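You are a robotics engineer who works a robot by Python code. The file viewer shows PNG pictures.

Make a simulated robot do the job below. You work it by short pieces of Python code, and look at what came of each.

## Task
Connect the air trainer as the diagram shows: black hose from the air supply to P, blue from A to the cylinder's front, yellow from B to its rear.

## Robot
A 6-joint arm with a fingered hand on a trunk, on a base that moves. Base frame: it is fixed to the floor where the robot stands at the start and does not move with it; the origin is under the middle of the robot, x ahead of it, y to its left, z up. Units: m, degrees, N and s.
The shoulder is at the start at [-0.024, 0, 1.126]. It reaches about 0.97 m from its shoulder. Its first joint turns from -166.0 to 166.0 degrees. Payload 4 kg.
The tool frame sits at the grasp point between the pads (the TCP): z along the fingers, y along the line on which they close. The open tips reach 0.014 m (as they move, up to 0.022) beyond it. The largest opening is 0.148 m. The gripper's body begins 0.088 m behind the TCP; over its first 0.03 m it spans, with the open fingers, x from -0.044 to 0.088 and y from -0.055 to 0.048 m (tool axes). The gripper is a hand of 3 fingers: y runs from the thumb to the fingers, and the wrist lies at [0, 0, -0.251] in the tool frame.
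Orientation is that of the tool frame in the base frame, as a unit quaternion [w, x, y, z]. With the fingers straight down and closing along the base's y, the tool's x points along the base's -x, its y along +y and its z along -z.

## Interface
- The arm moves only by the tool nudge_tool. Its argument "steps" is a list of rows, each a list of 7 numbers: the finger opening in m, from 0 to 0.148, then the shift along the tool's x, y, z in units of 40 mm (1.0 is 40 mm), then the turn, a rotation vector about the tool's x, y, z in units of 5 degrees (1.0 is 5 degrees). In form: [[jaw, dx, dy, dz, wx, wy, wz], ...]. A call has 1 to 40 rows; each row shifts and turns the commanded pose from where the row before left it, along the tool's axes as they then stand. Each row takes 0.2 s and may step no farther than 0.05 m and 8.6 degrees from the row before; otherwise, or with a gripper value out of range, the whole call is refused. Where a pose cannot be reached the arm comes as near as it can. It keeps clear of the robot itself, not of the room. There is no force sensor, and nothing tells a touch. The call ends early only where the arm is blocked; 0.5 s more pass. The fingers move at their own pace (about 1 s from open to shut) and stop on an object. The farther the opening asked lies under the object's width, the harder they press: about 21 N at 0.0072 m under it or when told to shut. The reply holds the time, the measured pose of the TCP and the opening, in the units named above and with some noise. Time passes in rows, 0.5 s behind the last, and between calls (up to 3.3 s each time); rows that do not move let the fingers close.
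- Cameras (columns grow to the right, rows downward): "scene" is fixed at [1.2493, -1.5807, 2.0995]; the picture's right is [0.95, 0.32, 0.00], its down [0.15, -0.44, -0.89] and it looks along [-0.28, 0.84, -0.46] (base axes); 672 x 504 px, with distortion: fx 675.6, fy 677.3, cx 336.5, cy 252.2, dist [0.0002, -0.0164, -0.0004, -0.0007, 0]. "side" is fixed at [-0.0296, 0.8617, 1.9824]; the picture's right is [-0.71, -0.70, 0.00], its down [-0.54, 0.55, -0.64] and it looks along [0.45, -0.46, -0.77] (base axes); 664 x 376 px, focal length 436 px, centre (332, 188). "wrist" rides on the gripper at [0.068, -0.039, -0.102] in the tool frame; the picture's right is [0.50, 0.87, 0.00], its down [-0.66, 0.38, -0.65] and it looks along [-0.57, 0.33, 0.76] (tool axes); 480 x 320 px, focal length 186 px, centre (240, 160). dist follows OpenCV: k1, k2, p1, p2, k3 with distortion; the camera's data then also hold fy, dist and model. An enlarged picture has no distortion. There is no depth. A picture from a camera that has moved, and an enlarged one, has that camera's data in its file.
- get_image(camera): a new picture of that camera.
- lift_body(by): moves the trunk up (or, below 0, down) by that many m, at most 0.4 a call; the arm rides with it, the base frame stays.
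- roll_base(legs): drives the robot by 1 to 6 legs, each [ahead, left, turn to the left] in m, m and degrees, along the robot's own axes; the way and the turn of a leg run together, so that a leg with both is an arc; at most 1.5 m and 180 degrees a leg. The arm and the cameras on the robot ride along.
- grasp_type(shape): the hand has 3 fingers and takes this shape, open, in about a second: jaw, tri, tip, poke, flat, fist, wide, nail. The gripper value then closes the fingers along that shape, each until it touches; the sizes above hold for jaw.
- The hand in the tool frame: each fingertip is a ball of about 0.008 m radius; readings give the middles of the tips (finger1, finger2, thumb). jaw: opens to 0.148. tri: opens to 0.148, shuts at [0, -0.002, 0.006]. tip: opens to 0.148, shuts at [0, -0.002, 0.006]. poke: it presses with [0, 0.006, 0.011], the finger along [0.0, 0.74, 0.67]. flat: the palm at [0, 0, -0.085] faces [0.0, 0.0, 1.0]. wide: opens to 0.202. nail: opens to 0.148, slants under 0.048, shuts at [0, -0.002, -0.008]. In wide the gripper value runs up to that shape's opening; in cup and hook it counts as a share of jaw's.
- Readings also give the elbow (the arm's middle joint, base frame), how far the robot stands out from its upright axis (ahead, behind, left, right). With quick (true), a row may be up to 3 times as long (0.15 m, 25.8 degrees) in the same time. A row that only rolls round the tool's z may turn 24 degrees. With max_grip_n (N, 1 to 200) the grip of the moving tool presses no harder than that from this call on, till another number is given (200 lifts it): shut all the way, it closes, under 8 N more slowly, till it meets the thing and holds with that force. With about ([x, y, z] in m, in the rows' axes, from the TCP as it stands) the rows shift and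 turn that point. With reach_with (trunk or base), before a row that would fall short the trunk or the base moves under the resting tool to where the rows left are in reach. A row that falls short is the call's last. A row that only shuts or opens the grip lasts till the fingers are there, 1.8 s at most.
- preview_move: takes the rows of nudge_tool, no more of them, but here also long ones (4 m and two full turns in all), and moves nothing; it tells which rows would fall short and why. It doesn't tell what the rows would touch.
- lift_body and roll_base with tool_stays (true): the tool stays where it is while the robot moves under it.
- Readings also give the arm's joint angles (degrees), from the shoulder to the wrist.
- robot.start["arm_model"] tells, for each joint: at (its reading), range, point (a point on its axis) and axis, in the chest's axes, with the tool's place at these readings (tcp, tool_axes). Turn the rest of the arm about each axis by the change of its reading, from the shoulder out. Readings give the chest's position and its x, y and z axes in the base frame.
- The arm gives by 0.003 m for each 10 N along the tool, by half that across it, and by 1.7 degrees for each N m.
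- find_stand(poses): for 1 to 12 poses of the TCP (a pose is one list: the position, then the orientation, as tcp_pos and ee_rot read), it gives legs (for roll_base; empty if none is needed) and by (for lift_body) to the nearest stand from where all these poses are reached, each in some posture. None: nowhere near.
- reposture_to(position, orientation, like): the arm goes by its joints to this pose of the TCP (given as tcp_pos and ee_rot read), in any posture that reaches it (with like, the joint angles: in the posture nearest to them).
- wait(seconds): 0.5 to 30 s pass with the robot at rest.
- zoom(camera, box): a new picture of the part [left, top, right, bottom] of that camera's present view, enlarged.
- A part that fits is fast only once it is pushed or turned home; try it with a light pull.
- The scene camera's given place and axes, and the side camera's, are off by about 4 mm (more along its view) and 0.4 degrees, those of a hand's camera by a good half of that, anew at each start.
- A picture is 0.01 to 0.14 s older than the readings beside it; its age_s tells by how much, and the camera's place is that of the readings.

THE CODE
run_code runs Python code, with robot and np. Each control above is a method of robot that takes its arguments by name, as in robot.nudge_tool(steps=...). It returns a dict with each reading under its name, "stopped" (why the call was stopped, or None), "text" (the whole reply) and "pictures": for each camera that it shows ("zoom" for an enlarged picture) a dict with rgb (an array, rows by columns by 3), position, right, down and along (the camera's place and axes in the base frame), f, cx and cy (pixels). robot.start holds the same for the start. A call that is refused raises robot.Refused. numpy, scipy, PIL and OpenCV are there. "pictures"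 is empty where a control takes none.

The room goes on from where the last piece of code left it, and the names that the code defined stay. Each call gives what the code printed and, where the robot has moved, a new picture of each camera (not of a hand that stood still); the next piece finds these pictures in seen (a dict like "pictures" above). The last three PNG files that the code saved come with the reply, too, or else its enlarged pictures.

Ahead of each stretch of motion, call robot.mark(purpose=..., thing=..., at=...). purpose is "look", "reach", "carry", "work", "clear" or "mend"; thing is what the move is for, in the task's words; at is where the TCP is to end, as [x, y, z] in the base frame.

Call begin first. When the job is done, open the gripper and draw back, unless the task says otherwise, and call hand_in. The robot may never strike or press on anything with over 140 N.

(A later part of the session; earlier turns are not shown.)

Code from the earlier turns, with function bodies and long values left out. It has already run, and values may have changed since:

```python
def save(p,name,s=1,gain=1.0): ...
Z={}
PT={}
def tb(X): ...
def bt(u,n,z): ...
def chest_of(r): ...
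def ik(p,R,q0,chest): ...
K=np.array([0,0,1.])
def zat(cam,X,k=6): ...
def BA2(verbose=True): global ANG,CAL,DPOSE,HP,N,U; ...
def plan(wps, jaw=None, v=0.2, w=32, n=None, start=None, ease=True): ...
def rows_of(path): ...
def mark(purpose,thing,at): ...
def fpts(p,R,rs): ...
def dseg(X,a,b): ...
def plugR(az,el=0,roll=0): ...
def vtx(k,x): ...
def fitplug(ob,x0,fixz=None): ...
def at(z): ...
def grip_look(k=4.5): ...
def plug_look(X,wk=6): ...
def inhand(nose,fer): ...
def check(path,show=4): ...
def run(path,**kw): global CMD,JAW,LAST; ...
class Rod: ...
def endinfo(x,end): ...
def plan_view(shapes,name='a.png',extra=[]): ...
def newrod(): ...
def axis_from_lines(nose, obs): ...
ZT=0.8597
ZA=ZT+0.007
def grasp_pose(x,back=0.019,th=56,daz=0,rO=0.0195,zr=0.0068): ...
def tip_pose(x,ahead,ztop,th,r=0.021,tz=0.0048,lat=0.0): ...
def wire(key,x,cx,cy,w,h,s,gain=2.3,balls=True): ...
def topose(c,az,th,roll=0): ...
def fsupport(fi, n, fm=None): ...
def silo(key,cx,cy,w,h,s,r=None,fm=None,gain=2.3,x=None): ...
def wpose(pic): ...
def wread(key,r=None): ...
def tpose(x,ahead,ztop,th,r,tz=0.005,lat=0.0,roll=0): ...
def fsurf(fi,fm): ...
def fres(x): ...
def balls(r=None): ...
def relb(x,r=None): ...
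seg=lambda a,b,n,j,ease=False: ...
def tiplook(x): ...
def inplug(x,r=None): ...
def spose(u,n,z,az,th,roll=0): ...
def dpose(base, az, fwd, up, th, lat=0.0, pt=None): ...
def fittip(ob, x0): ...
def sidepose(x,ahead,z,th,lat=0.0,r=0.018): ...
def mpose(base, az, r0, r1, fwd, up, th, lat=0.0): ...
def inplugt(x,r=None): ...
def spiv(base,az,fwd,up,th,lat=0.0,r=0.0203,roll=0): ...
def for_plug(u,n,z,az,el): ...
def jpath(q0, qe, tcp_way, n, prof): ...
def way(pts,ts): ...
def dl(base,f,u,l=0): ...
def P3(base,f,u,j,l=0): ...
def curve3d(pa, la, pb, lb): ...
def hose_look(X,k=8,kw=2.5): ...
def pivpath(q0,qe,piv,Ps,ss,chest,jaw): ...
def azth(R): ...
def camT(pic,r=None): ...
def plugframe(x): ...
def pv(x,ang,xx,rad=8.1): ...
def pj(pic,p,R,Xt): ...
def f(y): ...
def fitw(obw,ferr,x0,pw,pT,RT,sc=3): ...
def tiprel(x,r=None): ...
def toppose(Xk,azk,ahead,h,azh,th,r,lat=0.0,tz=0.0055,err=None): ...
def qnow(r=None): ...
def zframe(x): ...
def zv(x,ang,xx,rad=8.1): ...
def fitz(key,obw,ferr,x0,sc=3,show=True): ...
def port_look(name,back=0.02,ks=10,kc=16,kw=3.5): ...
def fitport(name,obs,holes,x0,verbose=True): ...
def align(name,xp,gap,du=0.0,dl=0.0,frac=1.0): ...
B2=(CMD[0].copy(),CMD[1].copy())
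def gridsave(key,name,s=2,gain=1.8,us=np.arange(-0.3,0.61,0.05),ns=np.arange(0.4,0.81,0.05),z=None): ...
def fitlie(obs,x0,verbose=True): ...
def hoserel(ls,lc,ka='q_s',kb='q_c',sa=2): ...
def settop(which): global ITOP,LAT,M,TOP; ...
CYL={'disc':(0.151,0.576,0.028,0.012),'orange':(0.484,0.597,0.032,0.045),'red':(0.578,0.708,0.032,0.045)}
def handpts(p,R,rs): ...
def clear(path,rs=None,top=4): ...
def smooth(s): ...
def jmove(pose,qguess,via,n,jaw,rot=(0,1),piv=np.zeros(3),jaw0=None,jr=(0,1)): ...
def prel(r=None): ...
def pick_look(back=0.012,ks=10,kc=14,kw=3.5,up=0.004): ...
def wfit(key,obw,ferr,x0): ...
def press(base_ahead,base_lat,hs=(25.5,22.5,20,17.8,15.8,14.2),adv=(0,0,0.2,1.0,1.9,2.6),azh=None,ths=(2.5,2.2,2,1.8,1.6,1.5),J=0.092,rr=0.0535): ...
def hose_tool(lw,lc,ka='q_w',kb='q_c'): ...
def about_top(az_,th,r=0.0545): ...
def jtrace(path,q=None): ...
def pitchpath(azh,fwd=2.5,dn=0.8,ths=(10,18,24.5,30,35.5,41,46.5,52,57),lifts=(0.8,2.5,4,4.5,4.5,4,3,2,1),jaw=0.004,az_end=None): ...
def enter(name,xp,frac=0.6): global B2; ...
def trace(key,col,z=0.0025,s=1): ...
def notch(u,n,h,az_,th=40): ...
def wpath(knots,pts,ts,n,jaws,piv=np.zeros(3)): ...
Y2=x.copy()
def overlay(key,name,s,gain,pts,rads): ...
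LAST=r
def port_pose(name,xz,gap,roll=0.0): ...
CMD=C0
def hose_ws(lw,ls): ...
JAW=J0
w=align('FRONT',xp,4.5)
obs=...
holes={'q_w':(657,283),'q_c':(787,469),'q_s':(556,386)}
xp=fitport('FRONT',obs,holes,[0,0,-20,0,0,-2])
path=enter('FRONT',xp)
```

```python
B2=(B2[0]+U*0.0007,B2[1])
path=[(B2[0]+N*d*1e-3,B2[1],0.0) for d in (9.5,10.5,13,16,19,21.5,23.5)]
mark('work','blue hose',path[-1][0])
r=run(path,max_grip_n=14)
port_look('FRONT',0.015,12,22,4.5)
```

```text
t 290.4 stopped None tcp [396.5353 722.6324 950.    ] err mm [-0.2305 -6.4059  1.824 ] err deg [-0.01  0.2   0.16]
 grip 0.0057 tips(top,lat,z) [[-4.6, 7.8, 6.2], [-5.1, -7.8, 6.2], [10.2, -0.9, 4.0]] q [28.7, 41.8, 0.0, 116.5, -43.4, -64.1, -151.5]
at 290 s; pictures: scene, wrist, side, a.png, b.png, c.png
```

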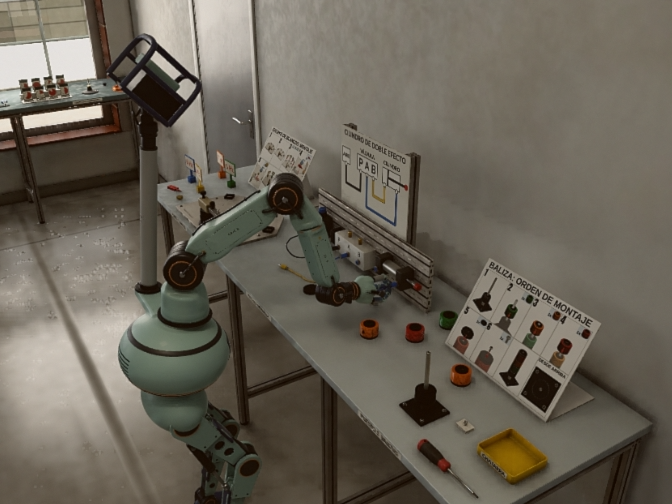

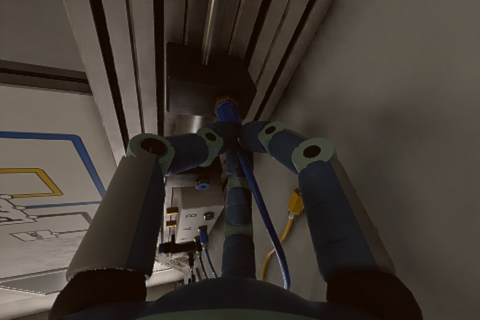

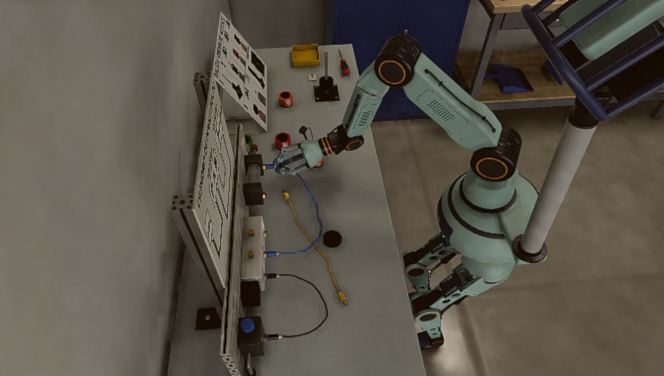

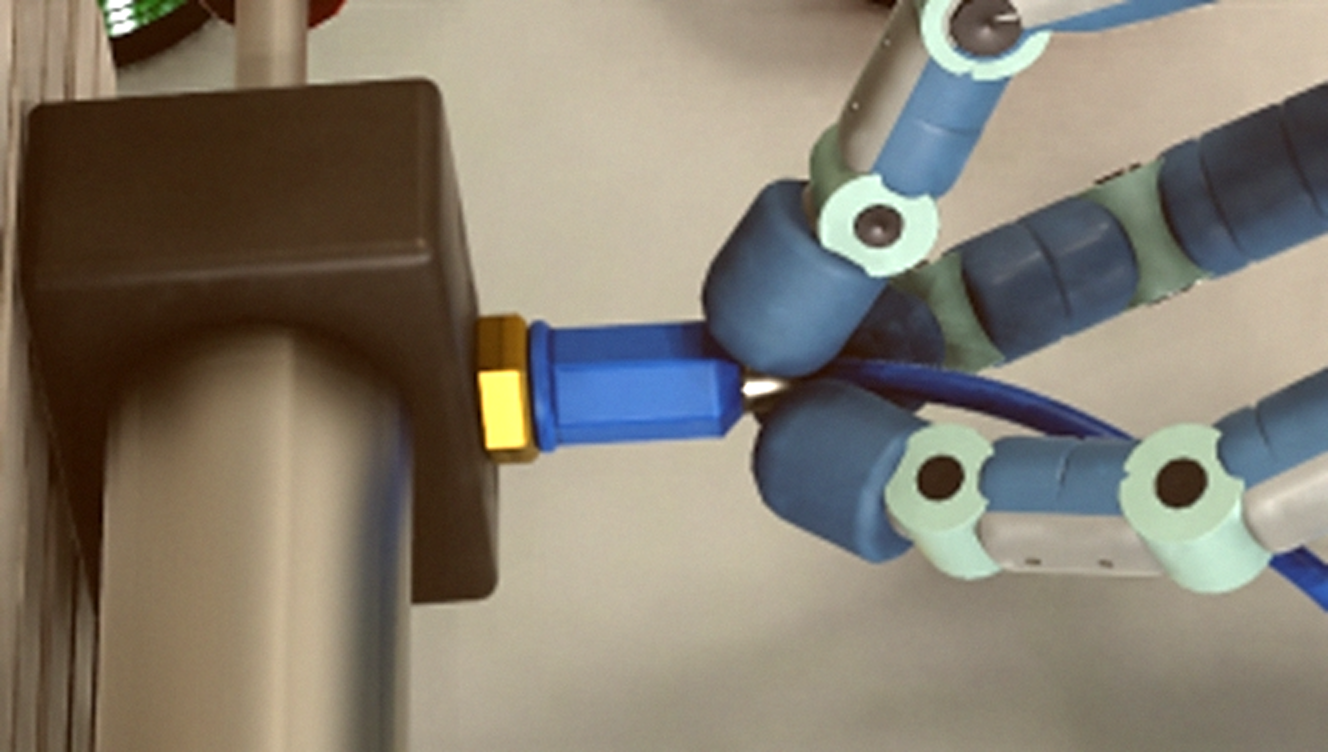

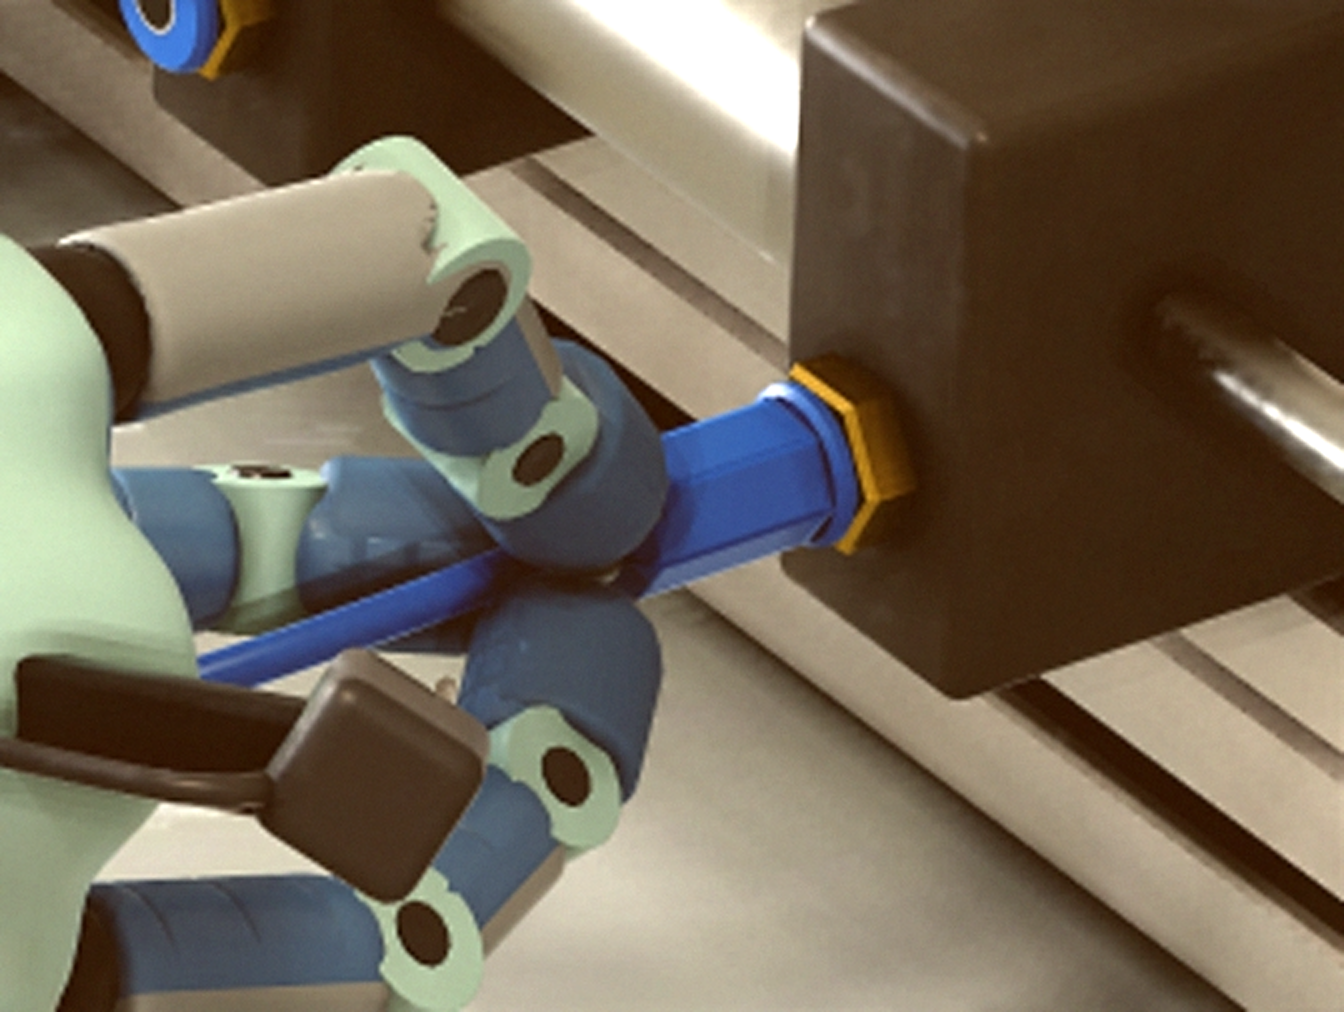

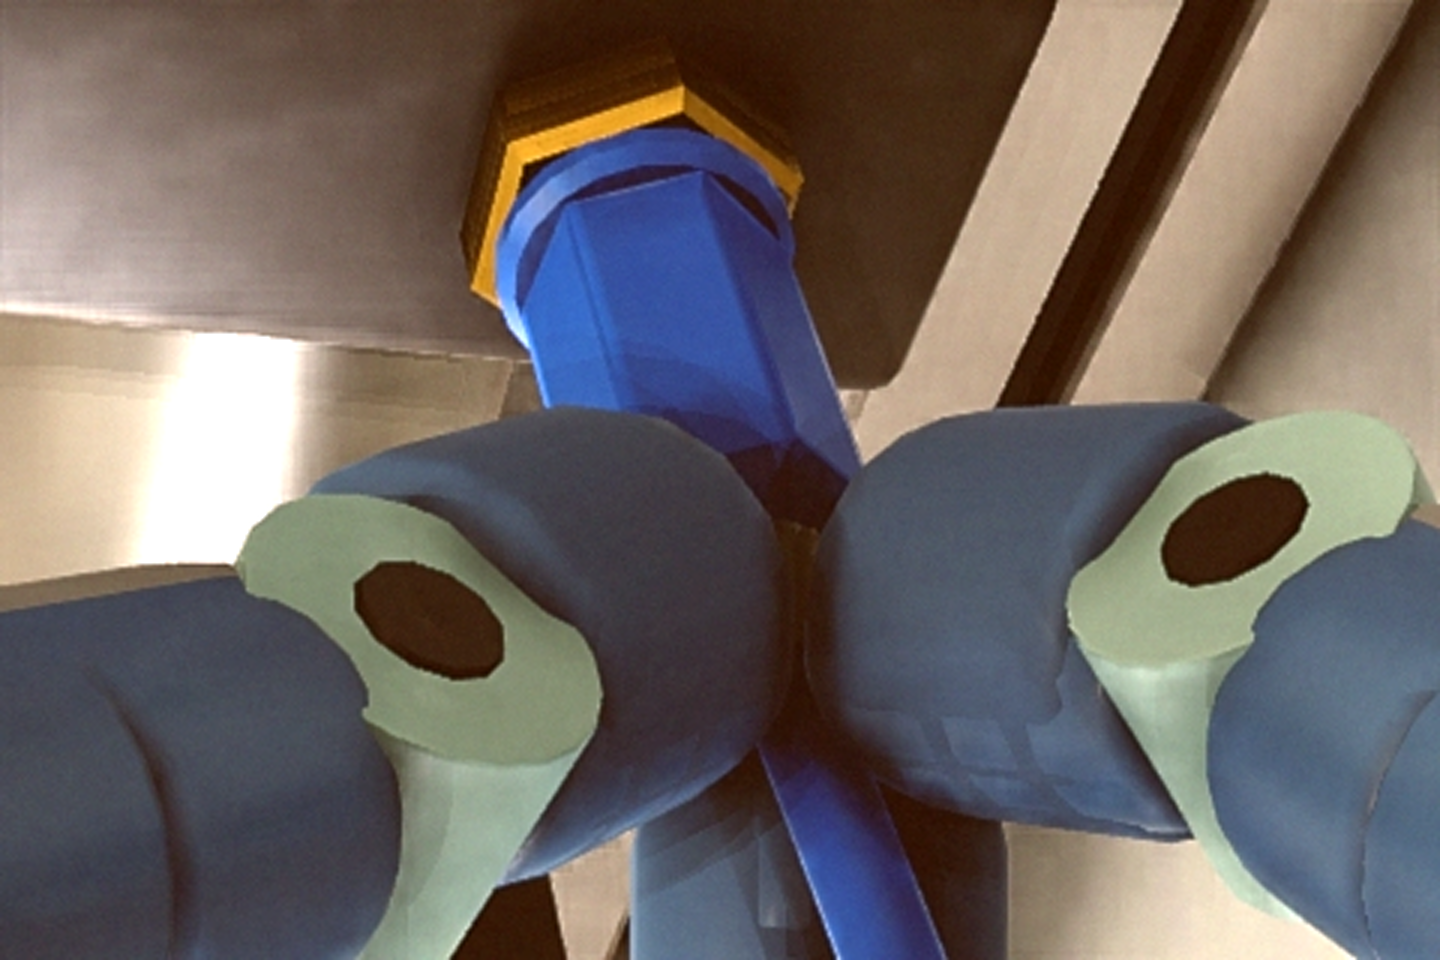

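```python
path=[(B2[0]+N*d*1e-3,B2[1],0.0) for d in (20,16.5,13.8,12.0)]
mark('work','blue hose',path[-1][0])
r=run(path)
Z['p_s']=zat('side',PT['FRONT']-N*0.015,12); save(Z['p_s'],'c.png',2,2.0)
Z['o_s']=zat('side',bt(0.22,0.64,ZT+0.03),3.2); Z['o_c']=zat('scene',bt(0.2,0.62,ZT+0.03),4.5)
save(Z['o_c'],'b.png',2,1.8); gridsave('o_s','a.png')
```

```text
t 291.6 stopped None tcp [397.7383 718.6886 948.9   ] err mm [0.9724 1.1504 0.724 ] err deg [0.07 0.08 0.33]
 grip 0.0047 tips(top,lat,z) [[-4.5, 7.6, 6.1], [-3.5, -8.3, 7.3], [11.6, -0.1, 4.8]] q [28.9, 41.7, 0.0, 117.3, -43.4, -64.8, -152.1]
at 292 s; pictures: scene, wrist, side, c.png, b.png, a.png
```

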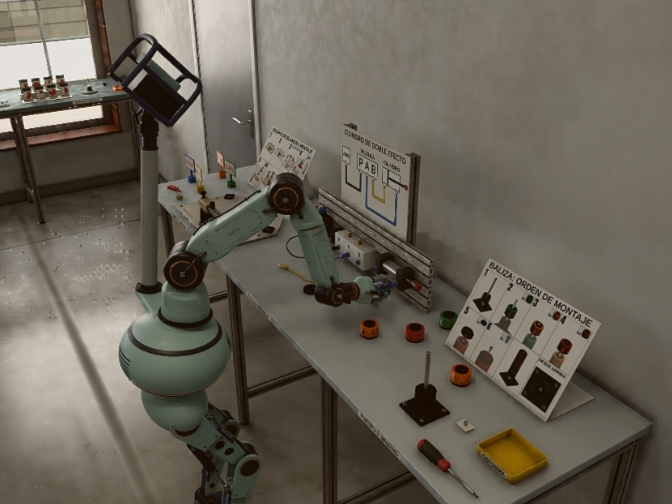

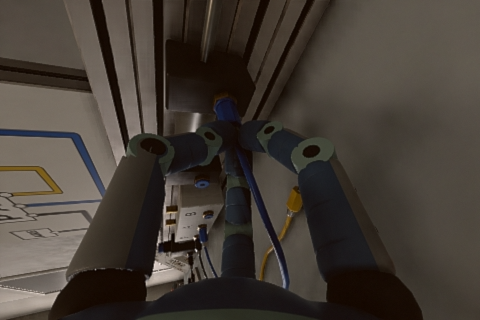

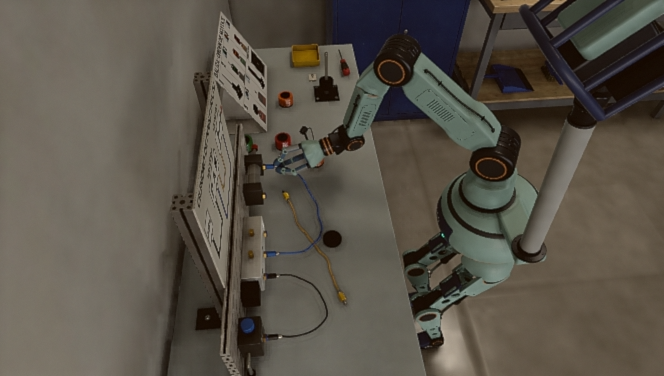

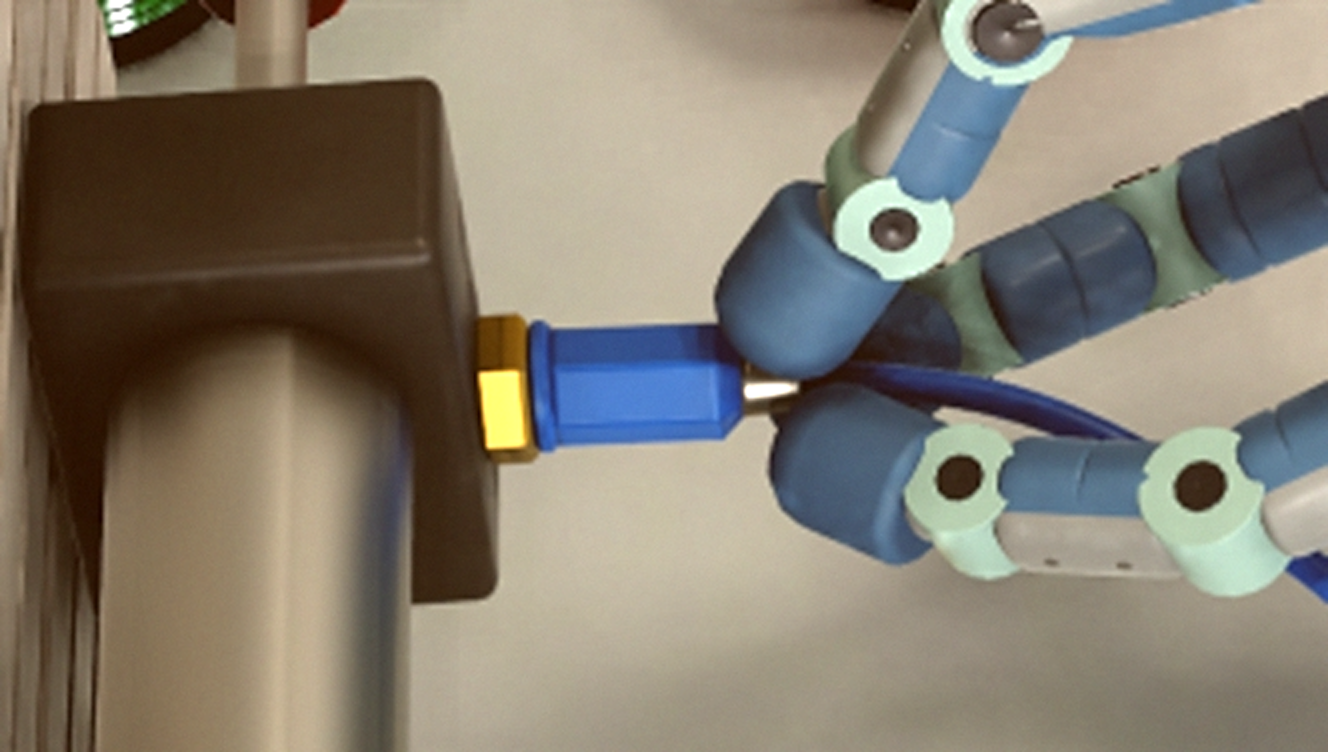

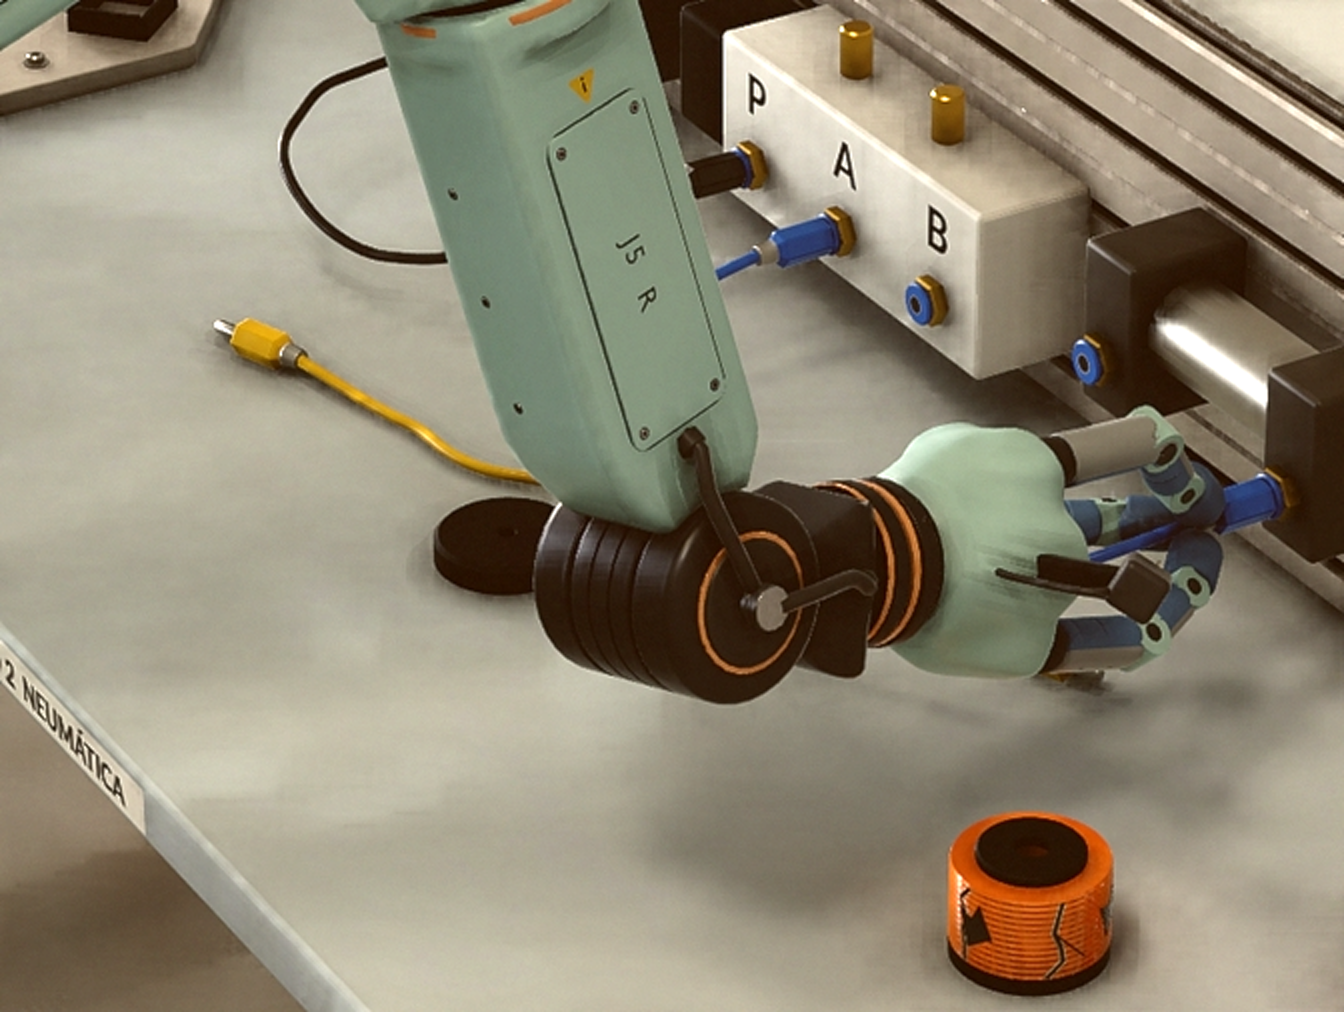

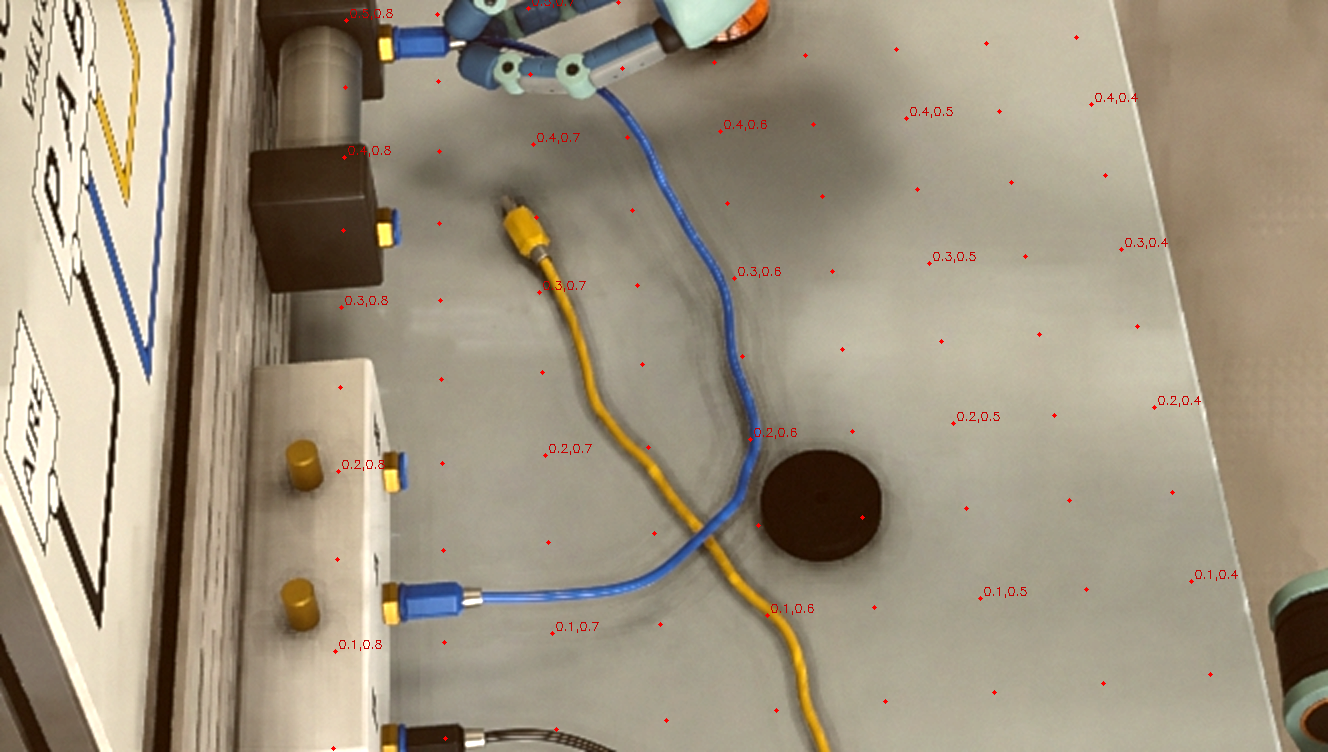

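```python
Xk=bt(Y2[0],Y2[1],ZA); azk=Y2[2]; azh=azk-1.0; ch=chest_of(LAST)
hov=toppose(Xk,azk,7.8,30,azh,2.5,0.0535,err=np.zeros(3))
qh=ik(*hov,np.array([7,41,0,85,0,45,-120.]),ch)[0]; print('hover',np.round(qh,1))
C0=CMD; J0=JAW
pn=CMD[0]+N*0.002; Rn=CMD[1]
rel=[(pn,Rn,0.025),(pn-N*0.001,Rn,0.05),(pn-N*0.006+K*0.005,Rn,0.055)]
CMD=rel[-1][:2]; JAW=0.055
ph=wpath([(-41,-54,-150),(-22,-2,-136),(-4,38,-123),(-1,44,-121.5),qh[4:]],
         [bt(0.391,0.690,ZT+0.138),bt(0.335,0.678,ZT+0.150),bt(0.306,0.688,ZT+0.085),bt(0.3047,0.6912,ZT+0.046),hov[0]],
         [0.2,0.48,0.74,0.88,1.0],19,[0.055,0.055,0.055,0.06,0.092])
CMD=C0; JAW=J0
for k in ('y1','y1h'): CYL.pop(k,None)
CYL.update({'bF':(0.397,0.74,0.010,0.098),'bF2':(0.393,0.70,0.004,0.088),'bF3':(0.375,0.668,0.004,0.075),'bF4':(0.34,0.643,0.004,0.06),'bF5':(0.30,0.622,0.004,0.045)})
clear(ph[2:],top=8)
for p,R,j in rel+ph: print(np.round(tb(p)-[0,0,ZT],3),np.round(tb(p-R[:,2]*0.251)-[0,0,ZT],3),round(j,3))
print(robot.preview_move(steps=rows_of(rel+ph))['text'][:100])
```

```text
hover [   6.5   39.7    0.    85.9   -1.8   45.6 -118.4]
end q [   6.5   39.7    0.    85.9   -1.8   45.6 -118.4] max step [ 4.1  4.2  0.   6.1  4.4 11.5  3.2] row mm/deg [11.0, 16.0, 15.0, 9.0, 8.0, 12.0, 14.0, 13.0, 10.0, 9.0, 14.0, 17.0, 18.0, 16.0, 16.0, 16.0, 10.0, 7.0, 3.0] [1.0, 2.0, 3.0, 3.0, 5.0, 7.0, 8.0, 8.0, 8.0, 8.0, 9.0, 9.0, 8.0, 6.0, 4.0, 3.0, 2.0, 2.0, 1.0]
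clear mm: [('bF5', -6, 16, 'fing'), ('table', 18, 16, 'fing'), ('bF2', 20, 0, 'fing'), ('bF', 21, 16, 'fing'), ('bF4', 24, 12, 'fing'), ('cREAR', 25, 16, 'fing'), ('cyl', 29, 16, 'body'), ('bF3', 36, 13, 'fing')]
[0.397 0.72  0.088] [0.437 0.483 0.161] 0.025
[0.397 0.719 0.088] [0.437 0.482 0.161] 0.05
[0.397 0.714 0.093] [0.437 0.477 0.166] 0.055
[0.396 0.708 0.104] [0.434 0.472 0.179] 0.055
[0.395 0.701 0.118] [0.427 0.466 0.2  ] 0.055
[0.393 0.694 0.132] [0.419 0.461 0.222] 0.055
[0.39  0.689 0.139] [0.41  0.46  0.239] 0.055
[0.383 0.686 0.142] [0.393 0.464 0.259] 0.055
[0.372 0.683 0.145] [0.37  0.473 0.282] 0.055
[0.359 0.68  0.148] [0.345 0.486 0.306] 0.055
[0.346 0.679 0.149] [0.321 0.503 0.327] 0.055
[0.336 0.678 0.15 ] [0.304 0.521 0.343] 0.055
[0.328 0.679 0.146] [0.292 0.542 0.354] 0.055
[0.321 0.681 0.135] [0.284 0.57  0.357] 0.055
[0.314 0.683 0.119] [0.281 0.6   0.354] 0.055
[0.309 0.686 0.102] [0.283 0.628 0.345] 0.055
[0.306 0.688 0.086] [0.286 0.648 0.333] 0.055
[0.305 0.689 0.07 ] [0.291 0.662 0.319] 0.057
[0.305 0.691 0.054] [0.295 0.674 0.304] 0.059
[0.305 0.691 0.044] [0.296 0.681 0.294] 0.064
[0.304 0.692 0.037] [0.294 0.685 0.287] 0.078
[0.303 0.692 0.033] [0.293 0.688 0.284] 0.092
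every row is in reach
fingertips at the last pose, as now bent (base frame): [[0.671, 0.333, 0.888],
at 292 s; pictures: scene, wrist, side
```

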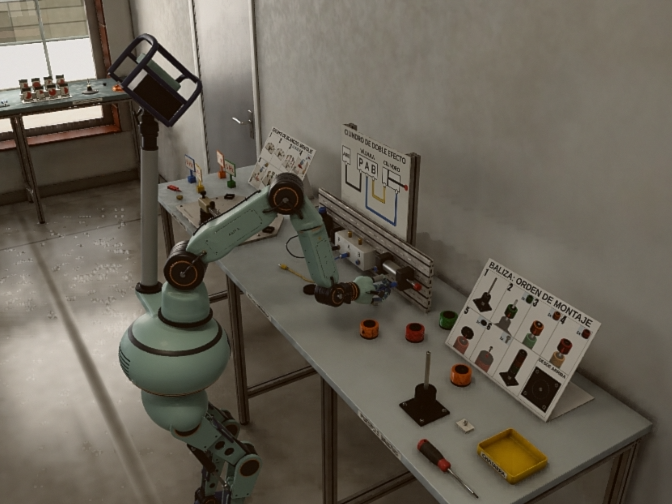

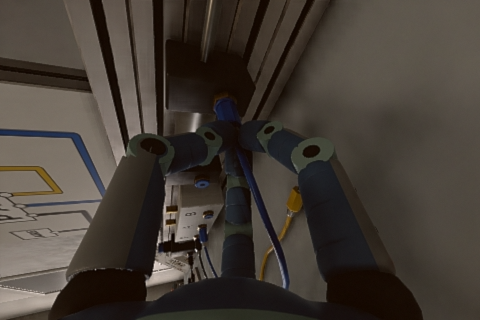

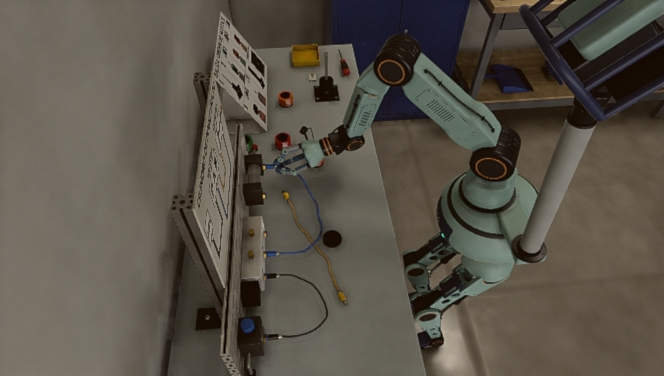

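```python
mark('clear','blue hose',rel[-1][0])
r=run(rel)
if not r['stopped'] and r['grip_width']>0.04:
    mark('reach','yellow hose',ph[-1][0])
    r=run(ph,quick=True,max_grip_n=1.5)
    ch=chest_of(r); prel(); pick_look(0.02,6,10,3.2)
```

```text
t 293.3 stopped None tcp [397.0587 712.0052 954.4   ] err mm [ 0.2928 -1.533   1.224 ] err deg [-0.18  0.22  0.26]
 grip 0.0544 tips(top,lat,z) [[-17.2, 29.9, 6.0], [-17.9, -30.4, 6.7], [34.4, 0.1, 5.6]] q [29.2, 40.6, 0.0, 118.5, -43.7, -64.8, -152.0]
t 297.4 stopped None tcp [301.8731 692.0584 893.5   ] err mm [-1.1124  0.1155  0.6389] err deg [-0.2   0.11  0.06]
 grip 0.0912 tips(top,lat,z) [[-26.3, 46.3, 5.5], [-26.4, -46.0, 5.9], [54.1, -0.8, 5.4]] q [6.5, 39.8, 0.0, 85.6, -1.8, 46.1, -118.5]
tips rel plug (ahead,left,height): top [np.float64(7.4), np.float64(1.4), np.float64(30.6)] others [[np.float64(-73.7), np.float64(-44.4), np.float64(27.4)], [np.float64(-72.2), np.float64(47.9), np.float64(26.7)]]
at 297 s; pictures: scene, wrist, side, a.png, b.png, c.png
```

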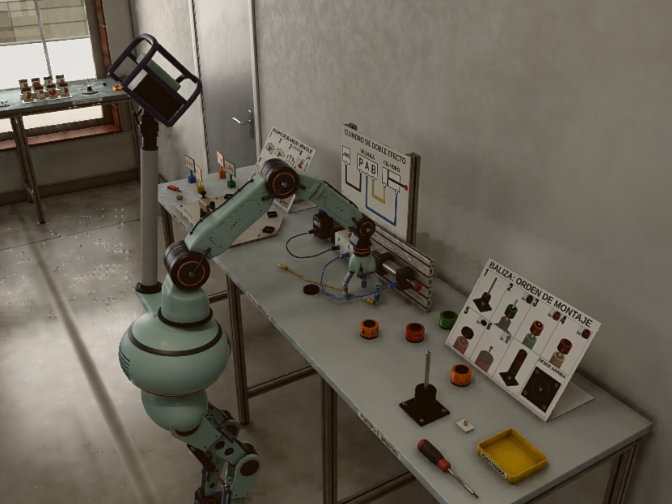

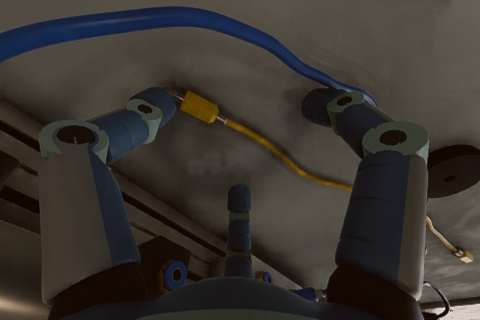

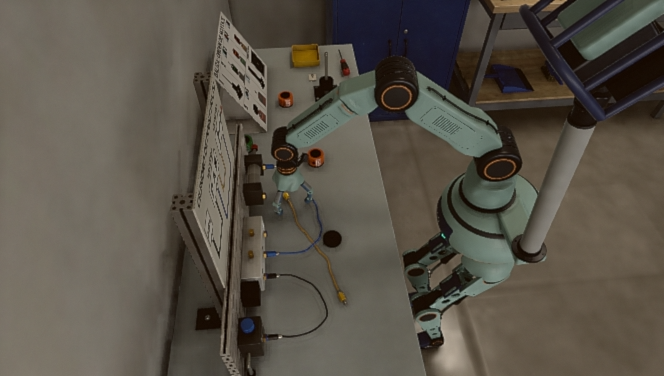

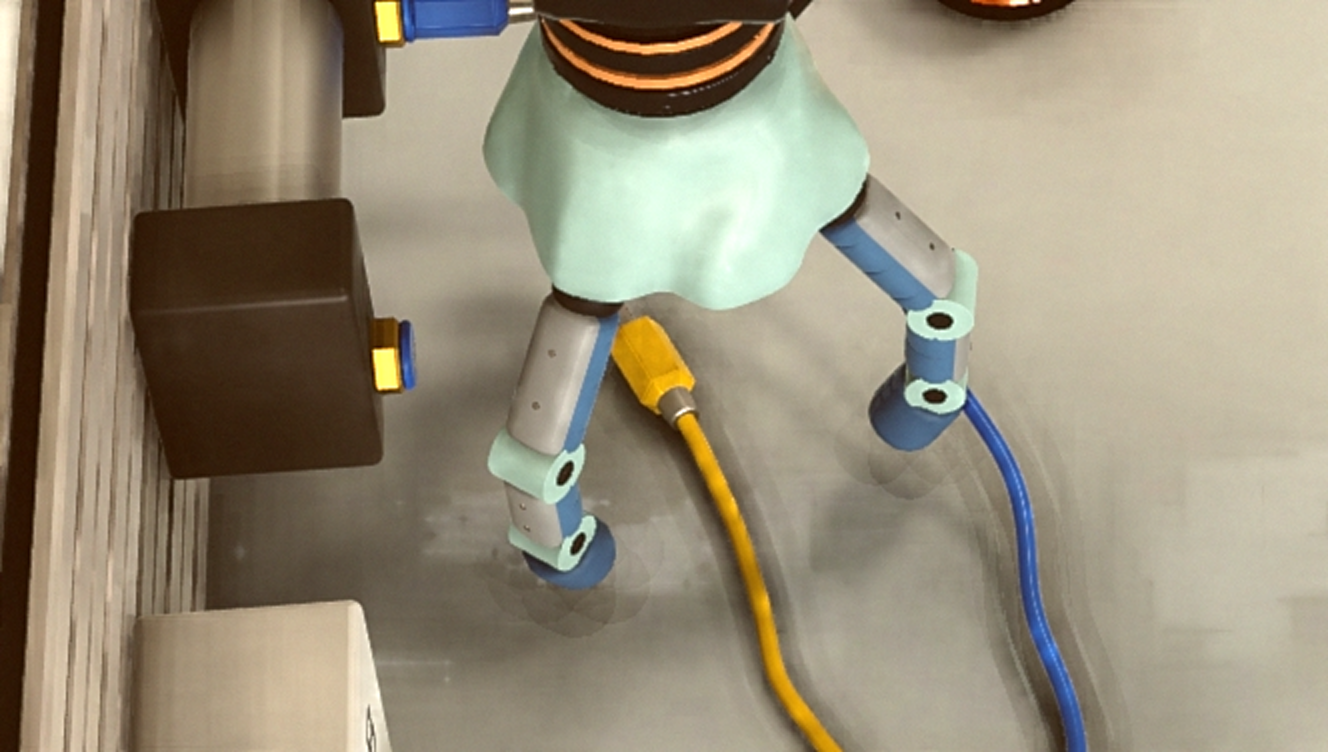

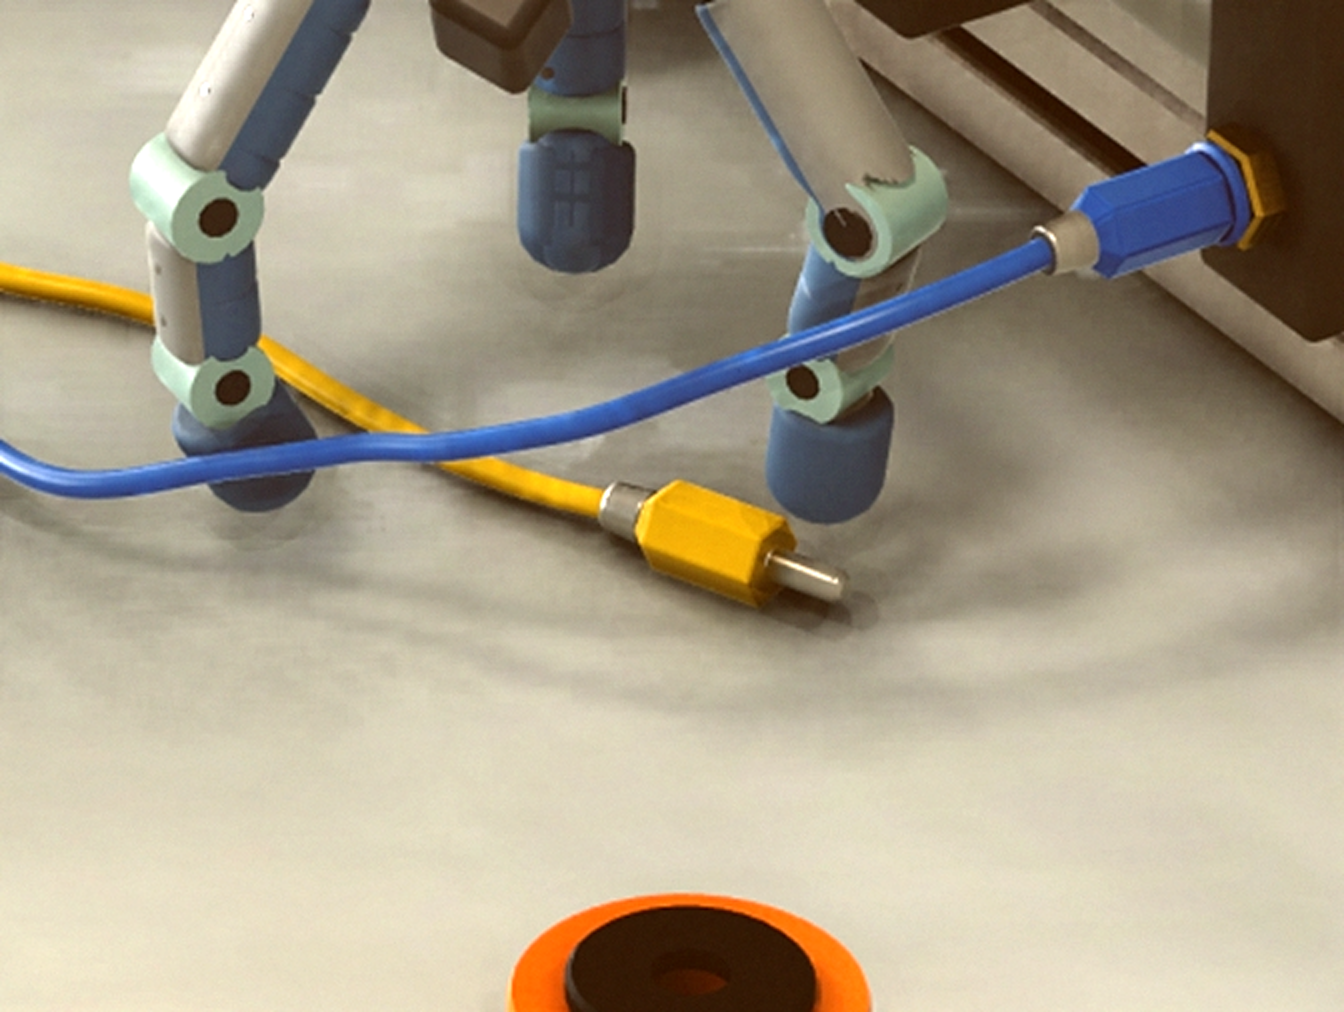

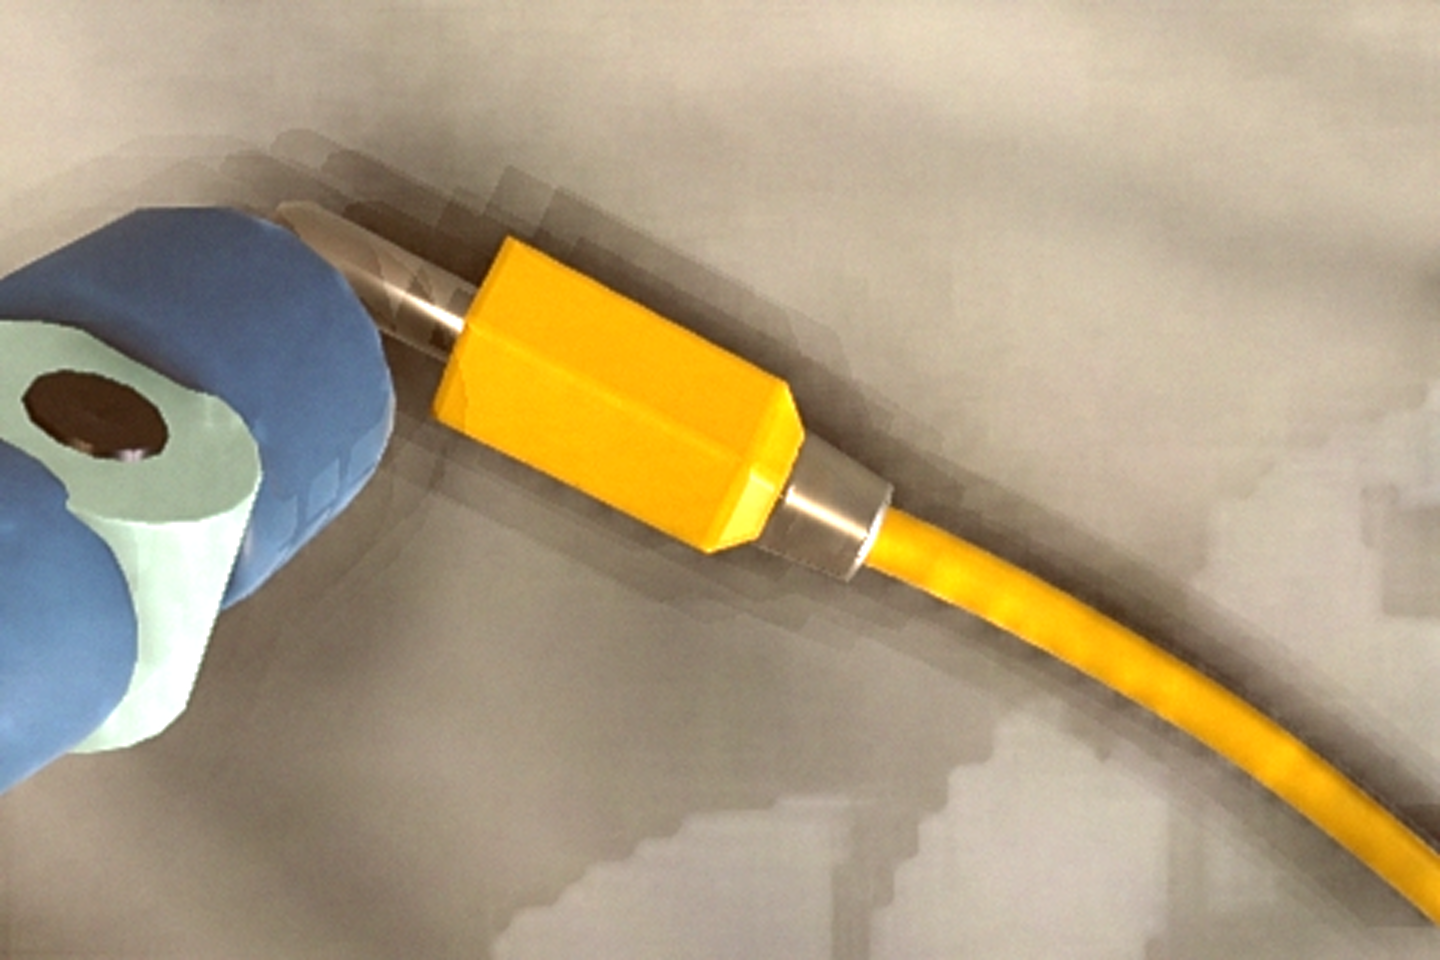

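```python
Xn,an,xx=wfit('q_w',[(-90,0,510,236),(-30,0,469,323),(30,0,433,414),(-90,-22,787,382),(-30,-22,752,468),(30,-22,708,552)],[(-33,869,533)],[46,0,28,2,0,0])
tx=robot.preview_move(steps=[[0.092,0,0,0,0,0,0]])['text']; print(tx)
```

```text
[45.6 -0.2 28.5  1.7 -0.5  0.6] 0.81
hex front [0.345  0.7102 0.8668] h 7.1 az 23.2 el 0.6 rel old [-0.1  0.8]
  tip rel plug [-73.  -45.9  20.9]
  tip rel plug [-72.3  46.4  20.5]
  tip rel plug [ 7.8  0.5 23.4]
every row is in reach
fingertips at the last pose, as now bent (base frame): [[0.637, 0.302, 0.887], [0.664, 0.39, 0.887], [0.728, 0.322, 0.89]]
at 297 s; pictures: scene, wrist, side
```

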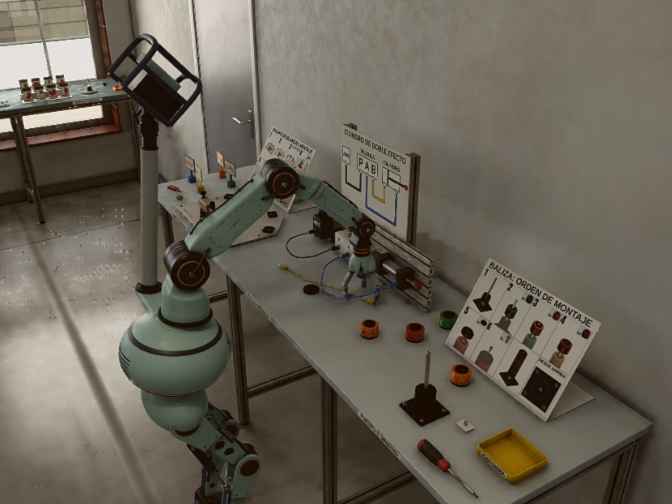

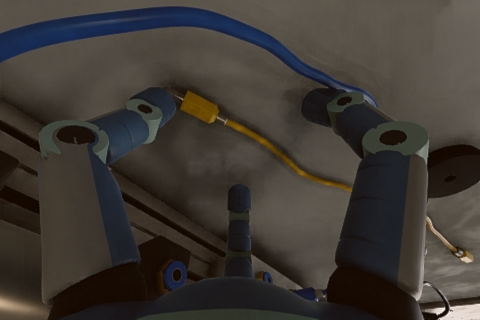

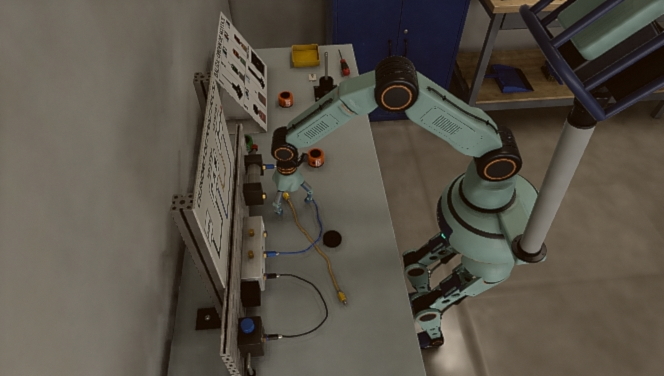

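```python
azh=21.6
pp=press(8.3,-0.1,hs=(25.5,22.3,19.6,17.2,15.0,13.0),adv=(0,0,0.3,1.2,2.2,3.0),azh=azh)
mark('reach','yellow hose',pp[-1][0])
r=run(pp,max_grip_n=1.5); prel(); pick_look(0.03,7,12,2.4,up=0.008)
```

```text
t 299.0 stopped None tcp [306.0218 693.9528 878.5   ] err mm [ 0.0999 -0.2328  1.7024] err deg [-0.   -0.16  0.06]
 grip 0.0917 tips(top,lat,z) [[-26.3, 46.3, 5.5], [-26.8, -47.7, 5.7], [54.3, -0.1, 5.9]] q [6.9, 41.7, 0.0, 84.8, -0.9, 45.2, -118.4]
tips rel plug (ahead,left,height): top [np.float64(12.1), np.float64(-0.2), np.float64(14.5)] others [[np.float64(-70.0), np.float64(-43.8), np.float64(12.6)], [np.float64(-67.2), np.float64(50.1), np.float64(12.3)]]
at 299 s; pictures: scene, wrist, side, a.png, b.png, c.png
```

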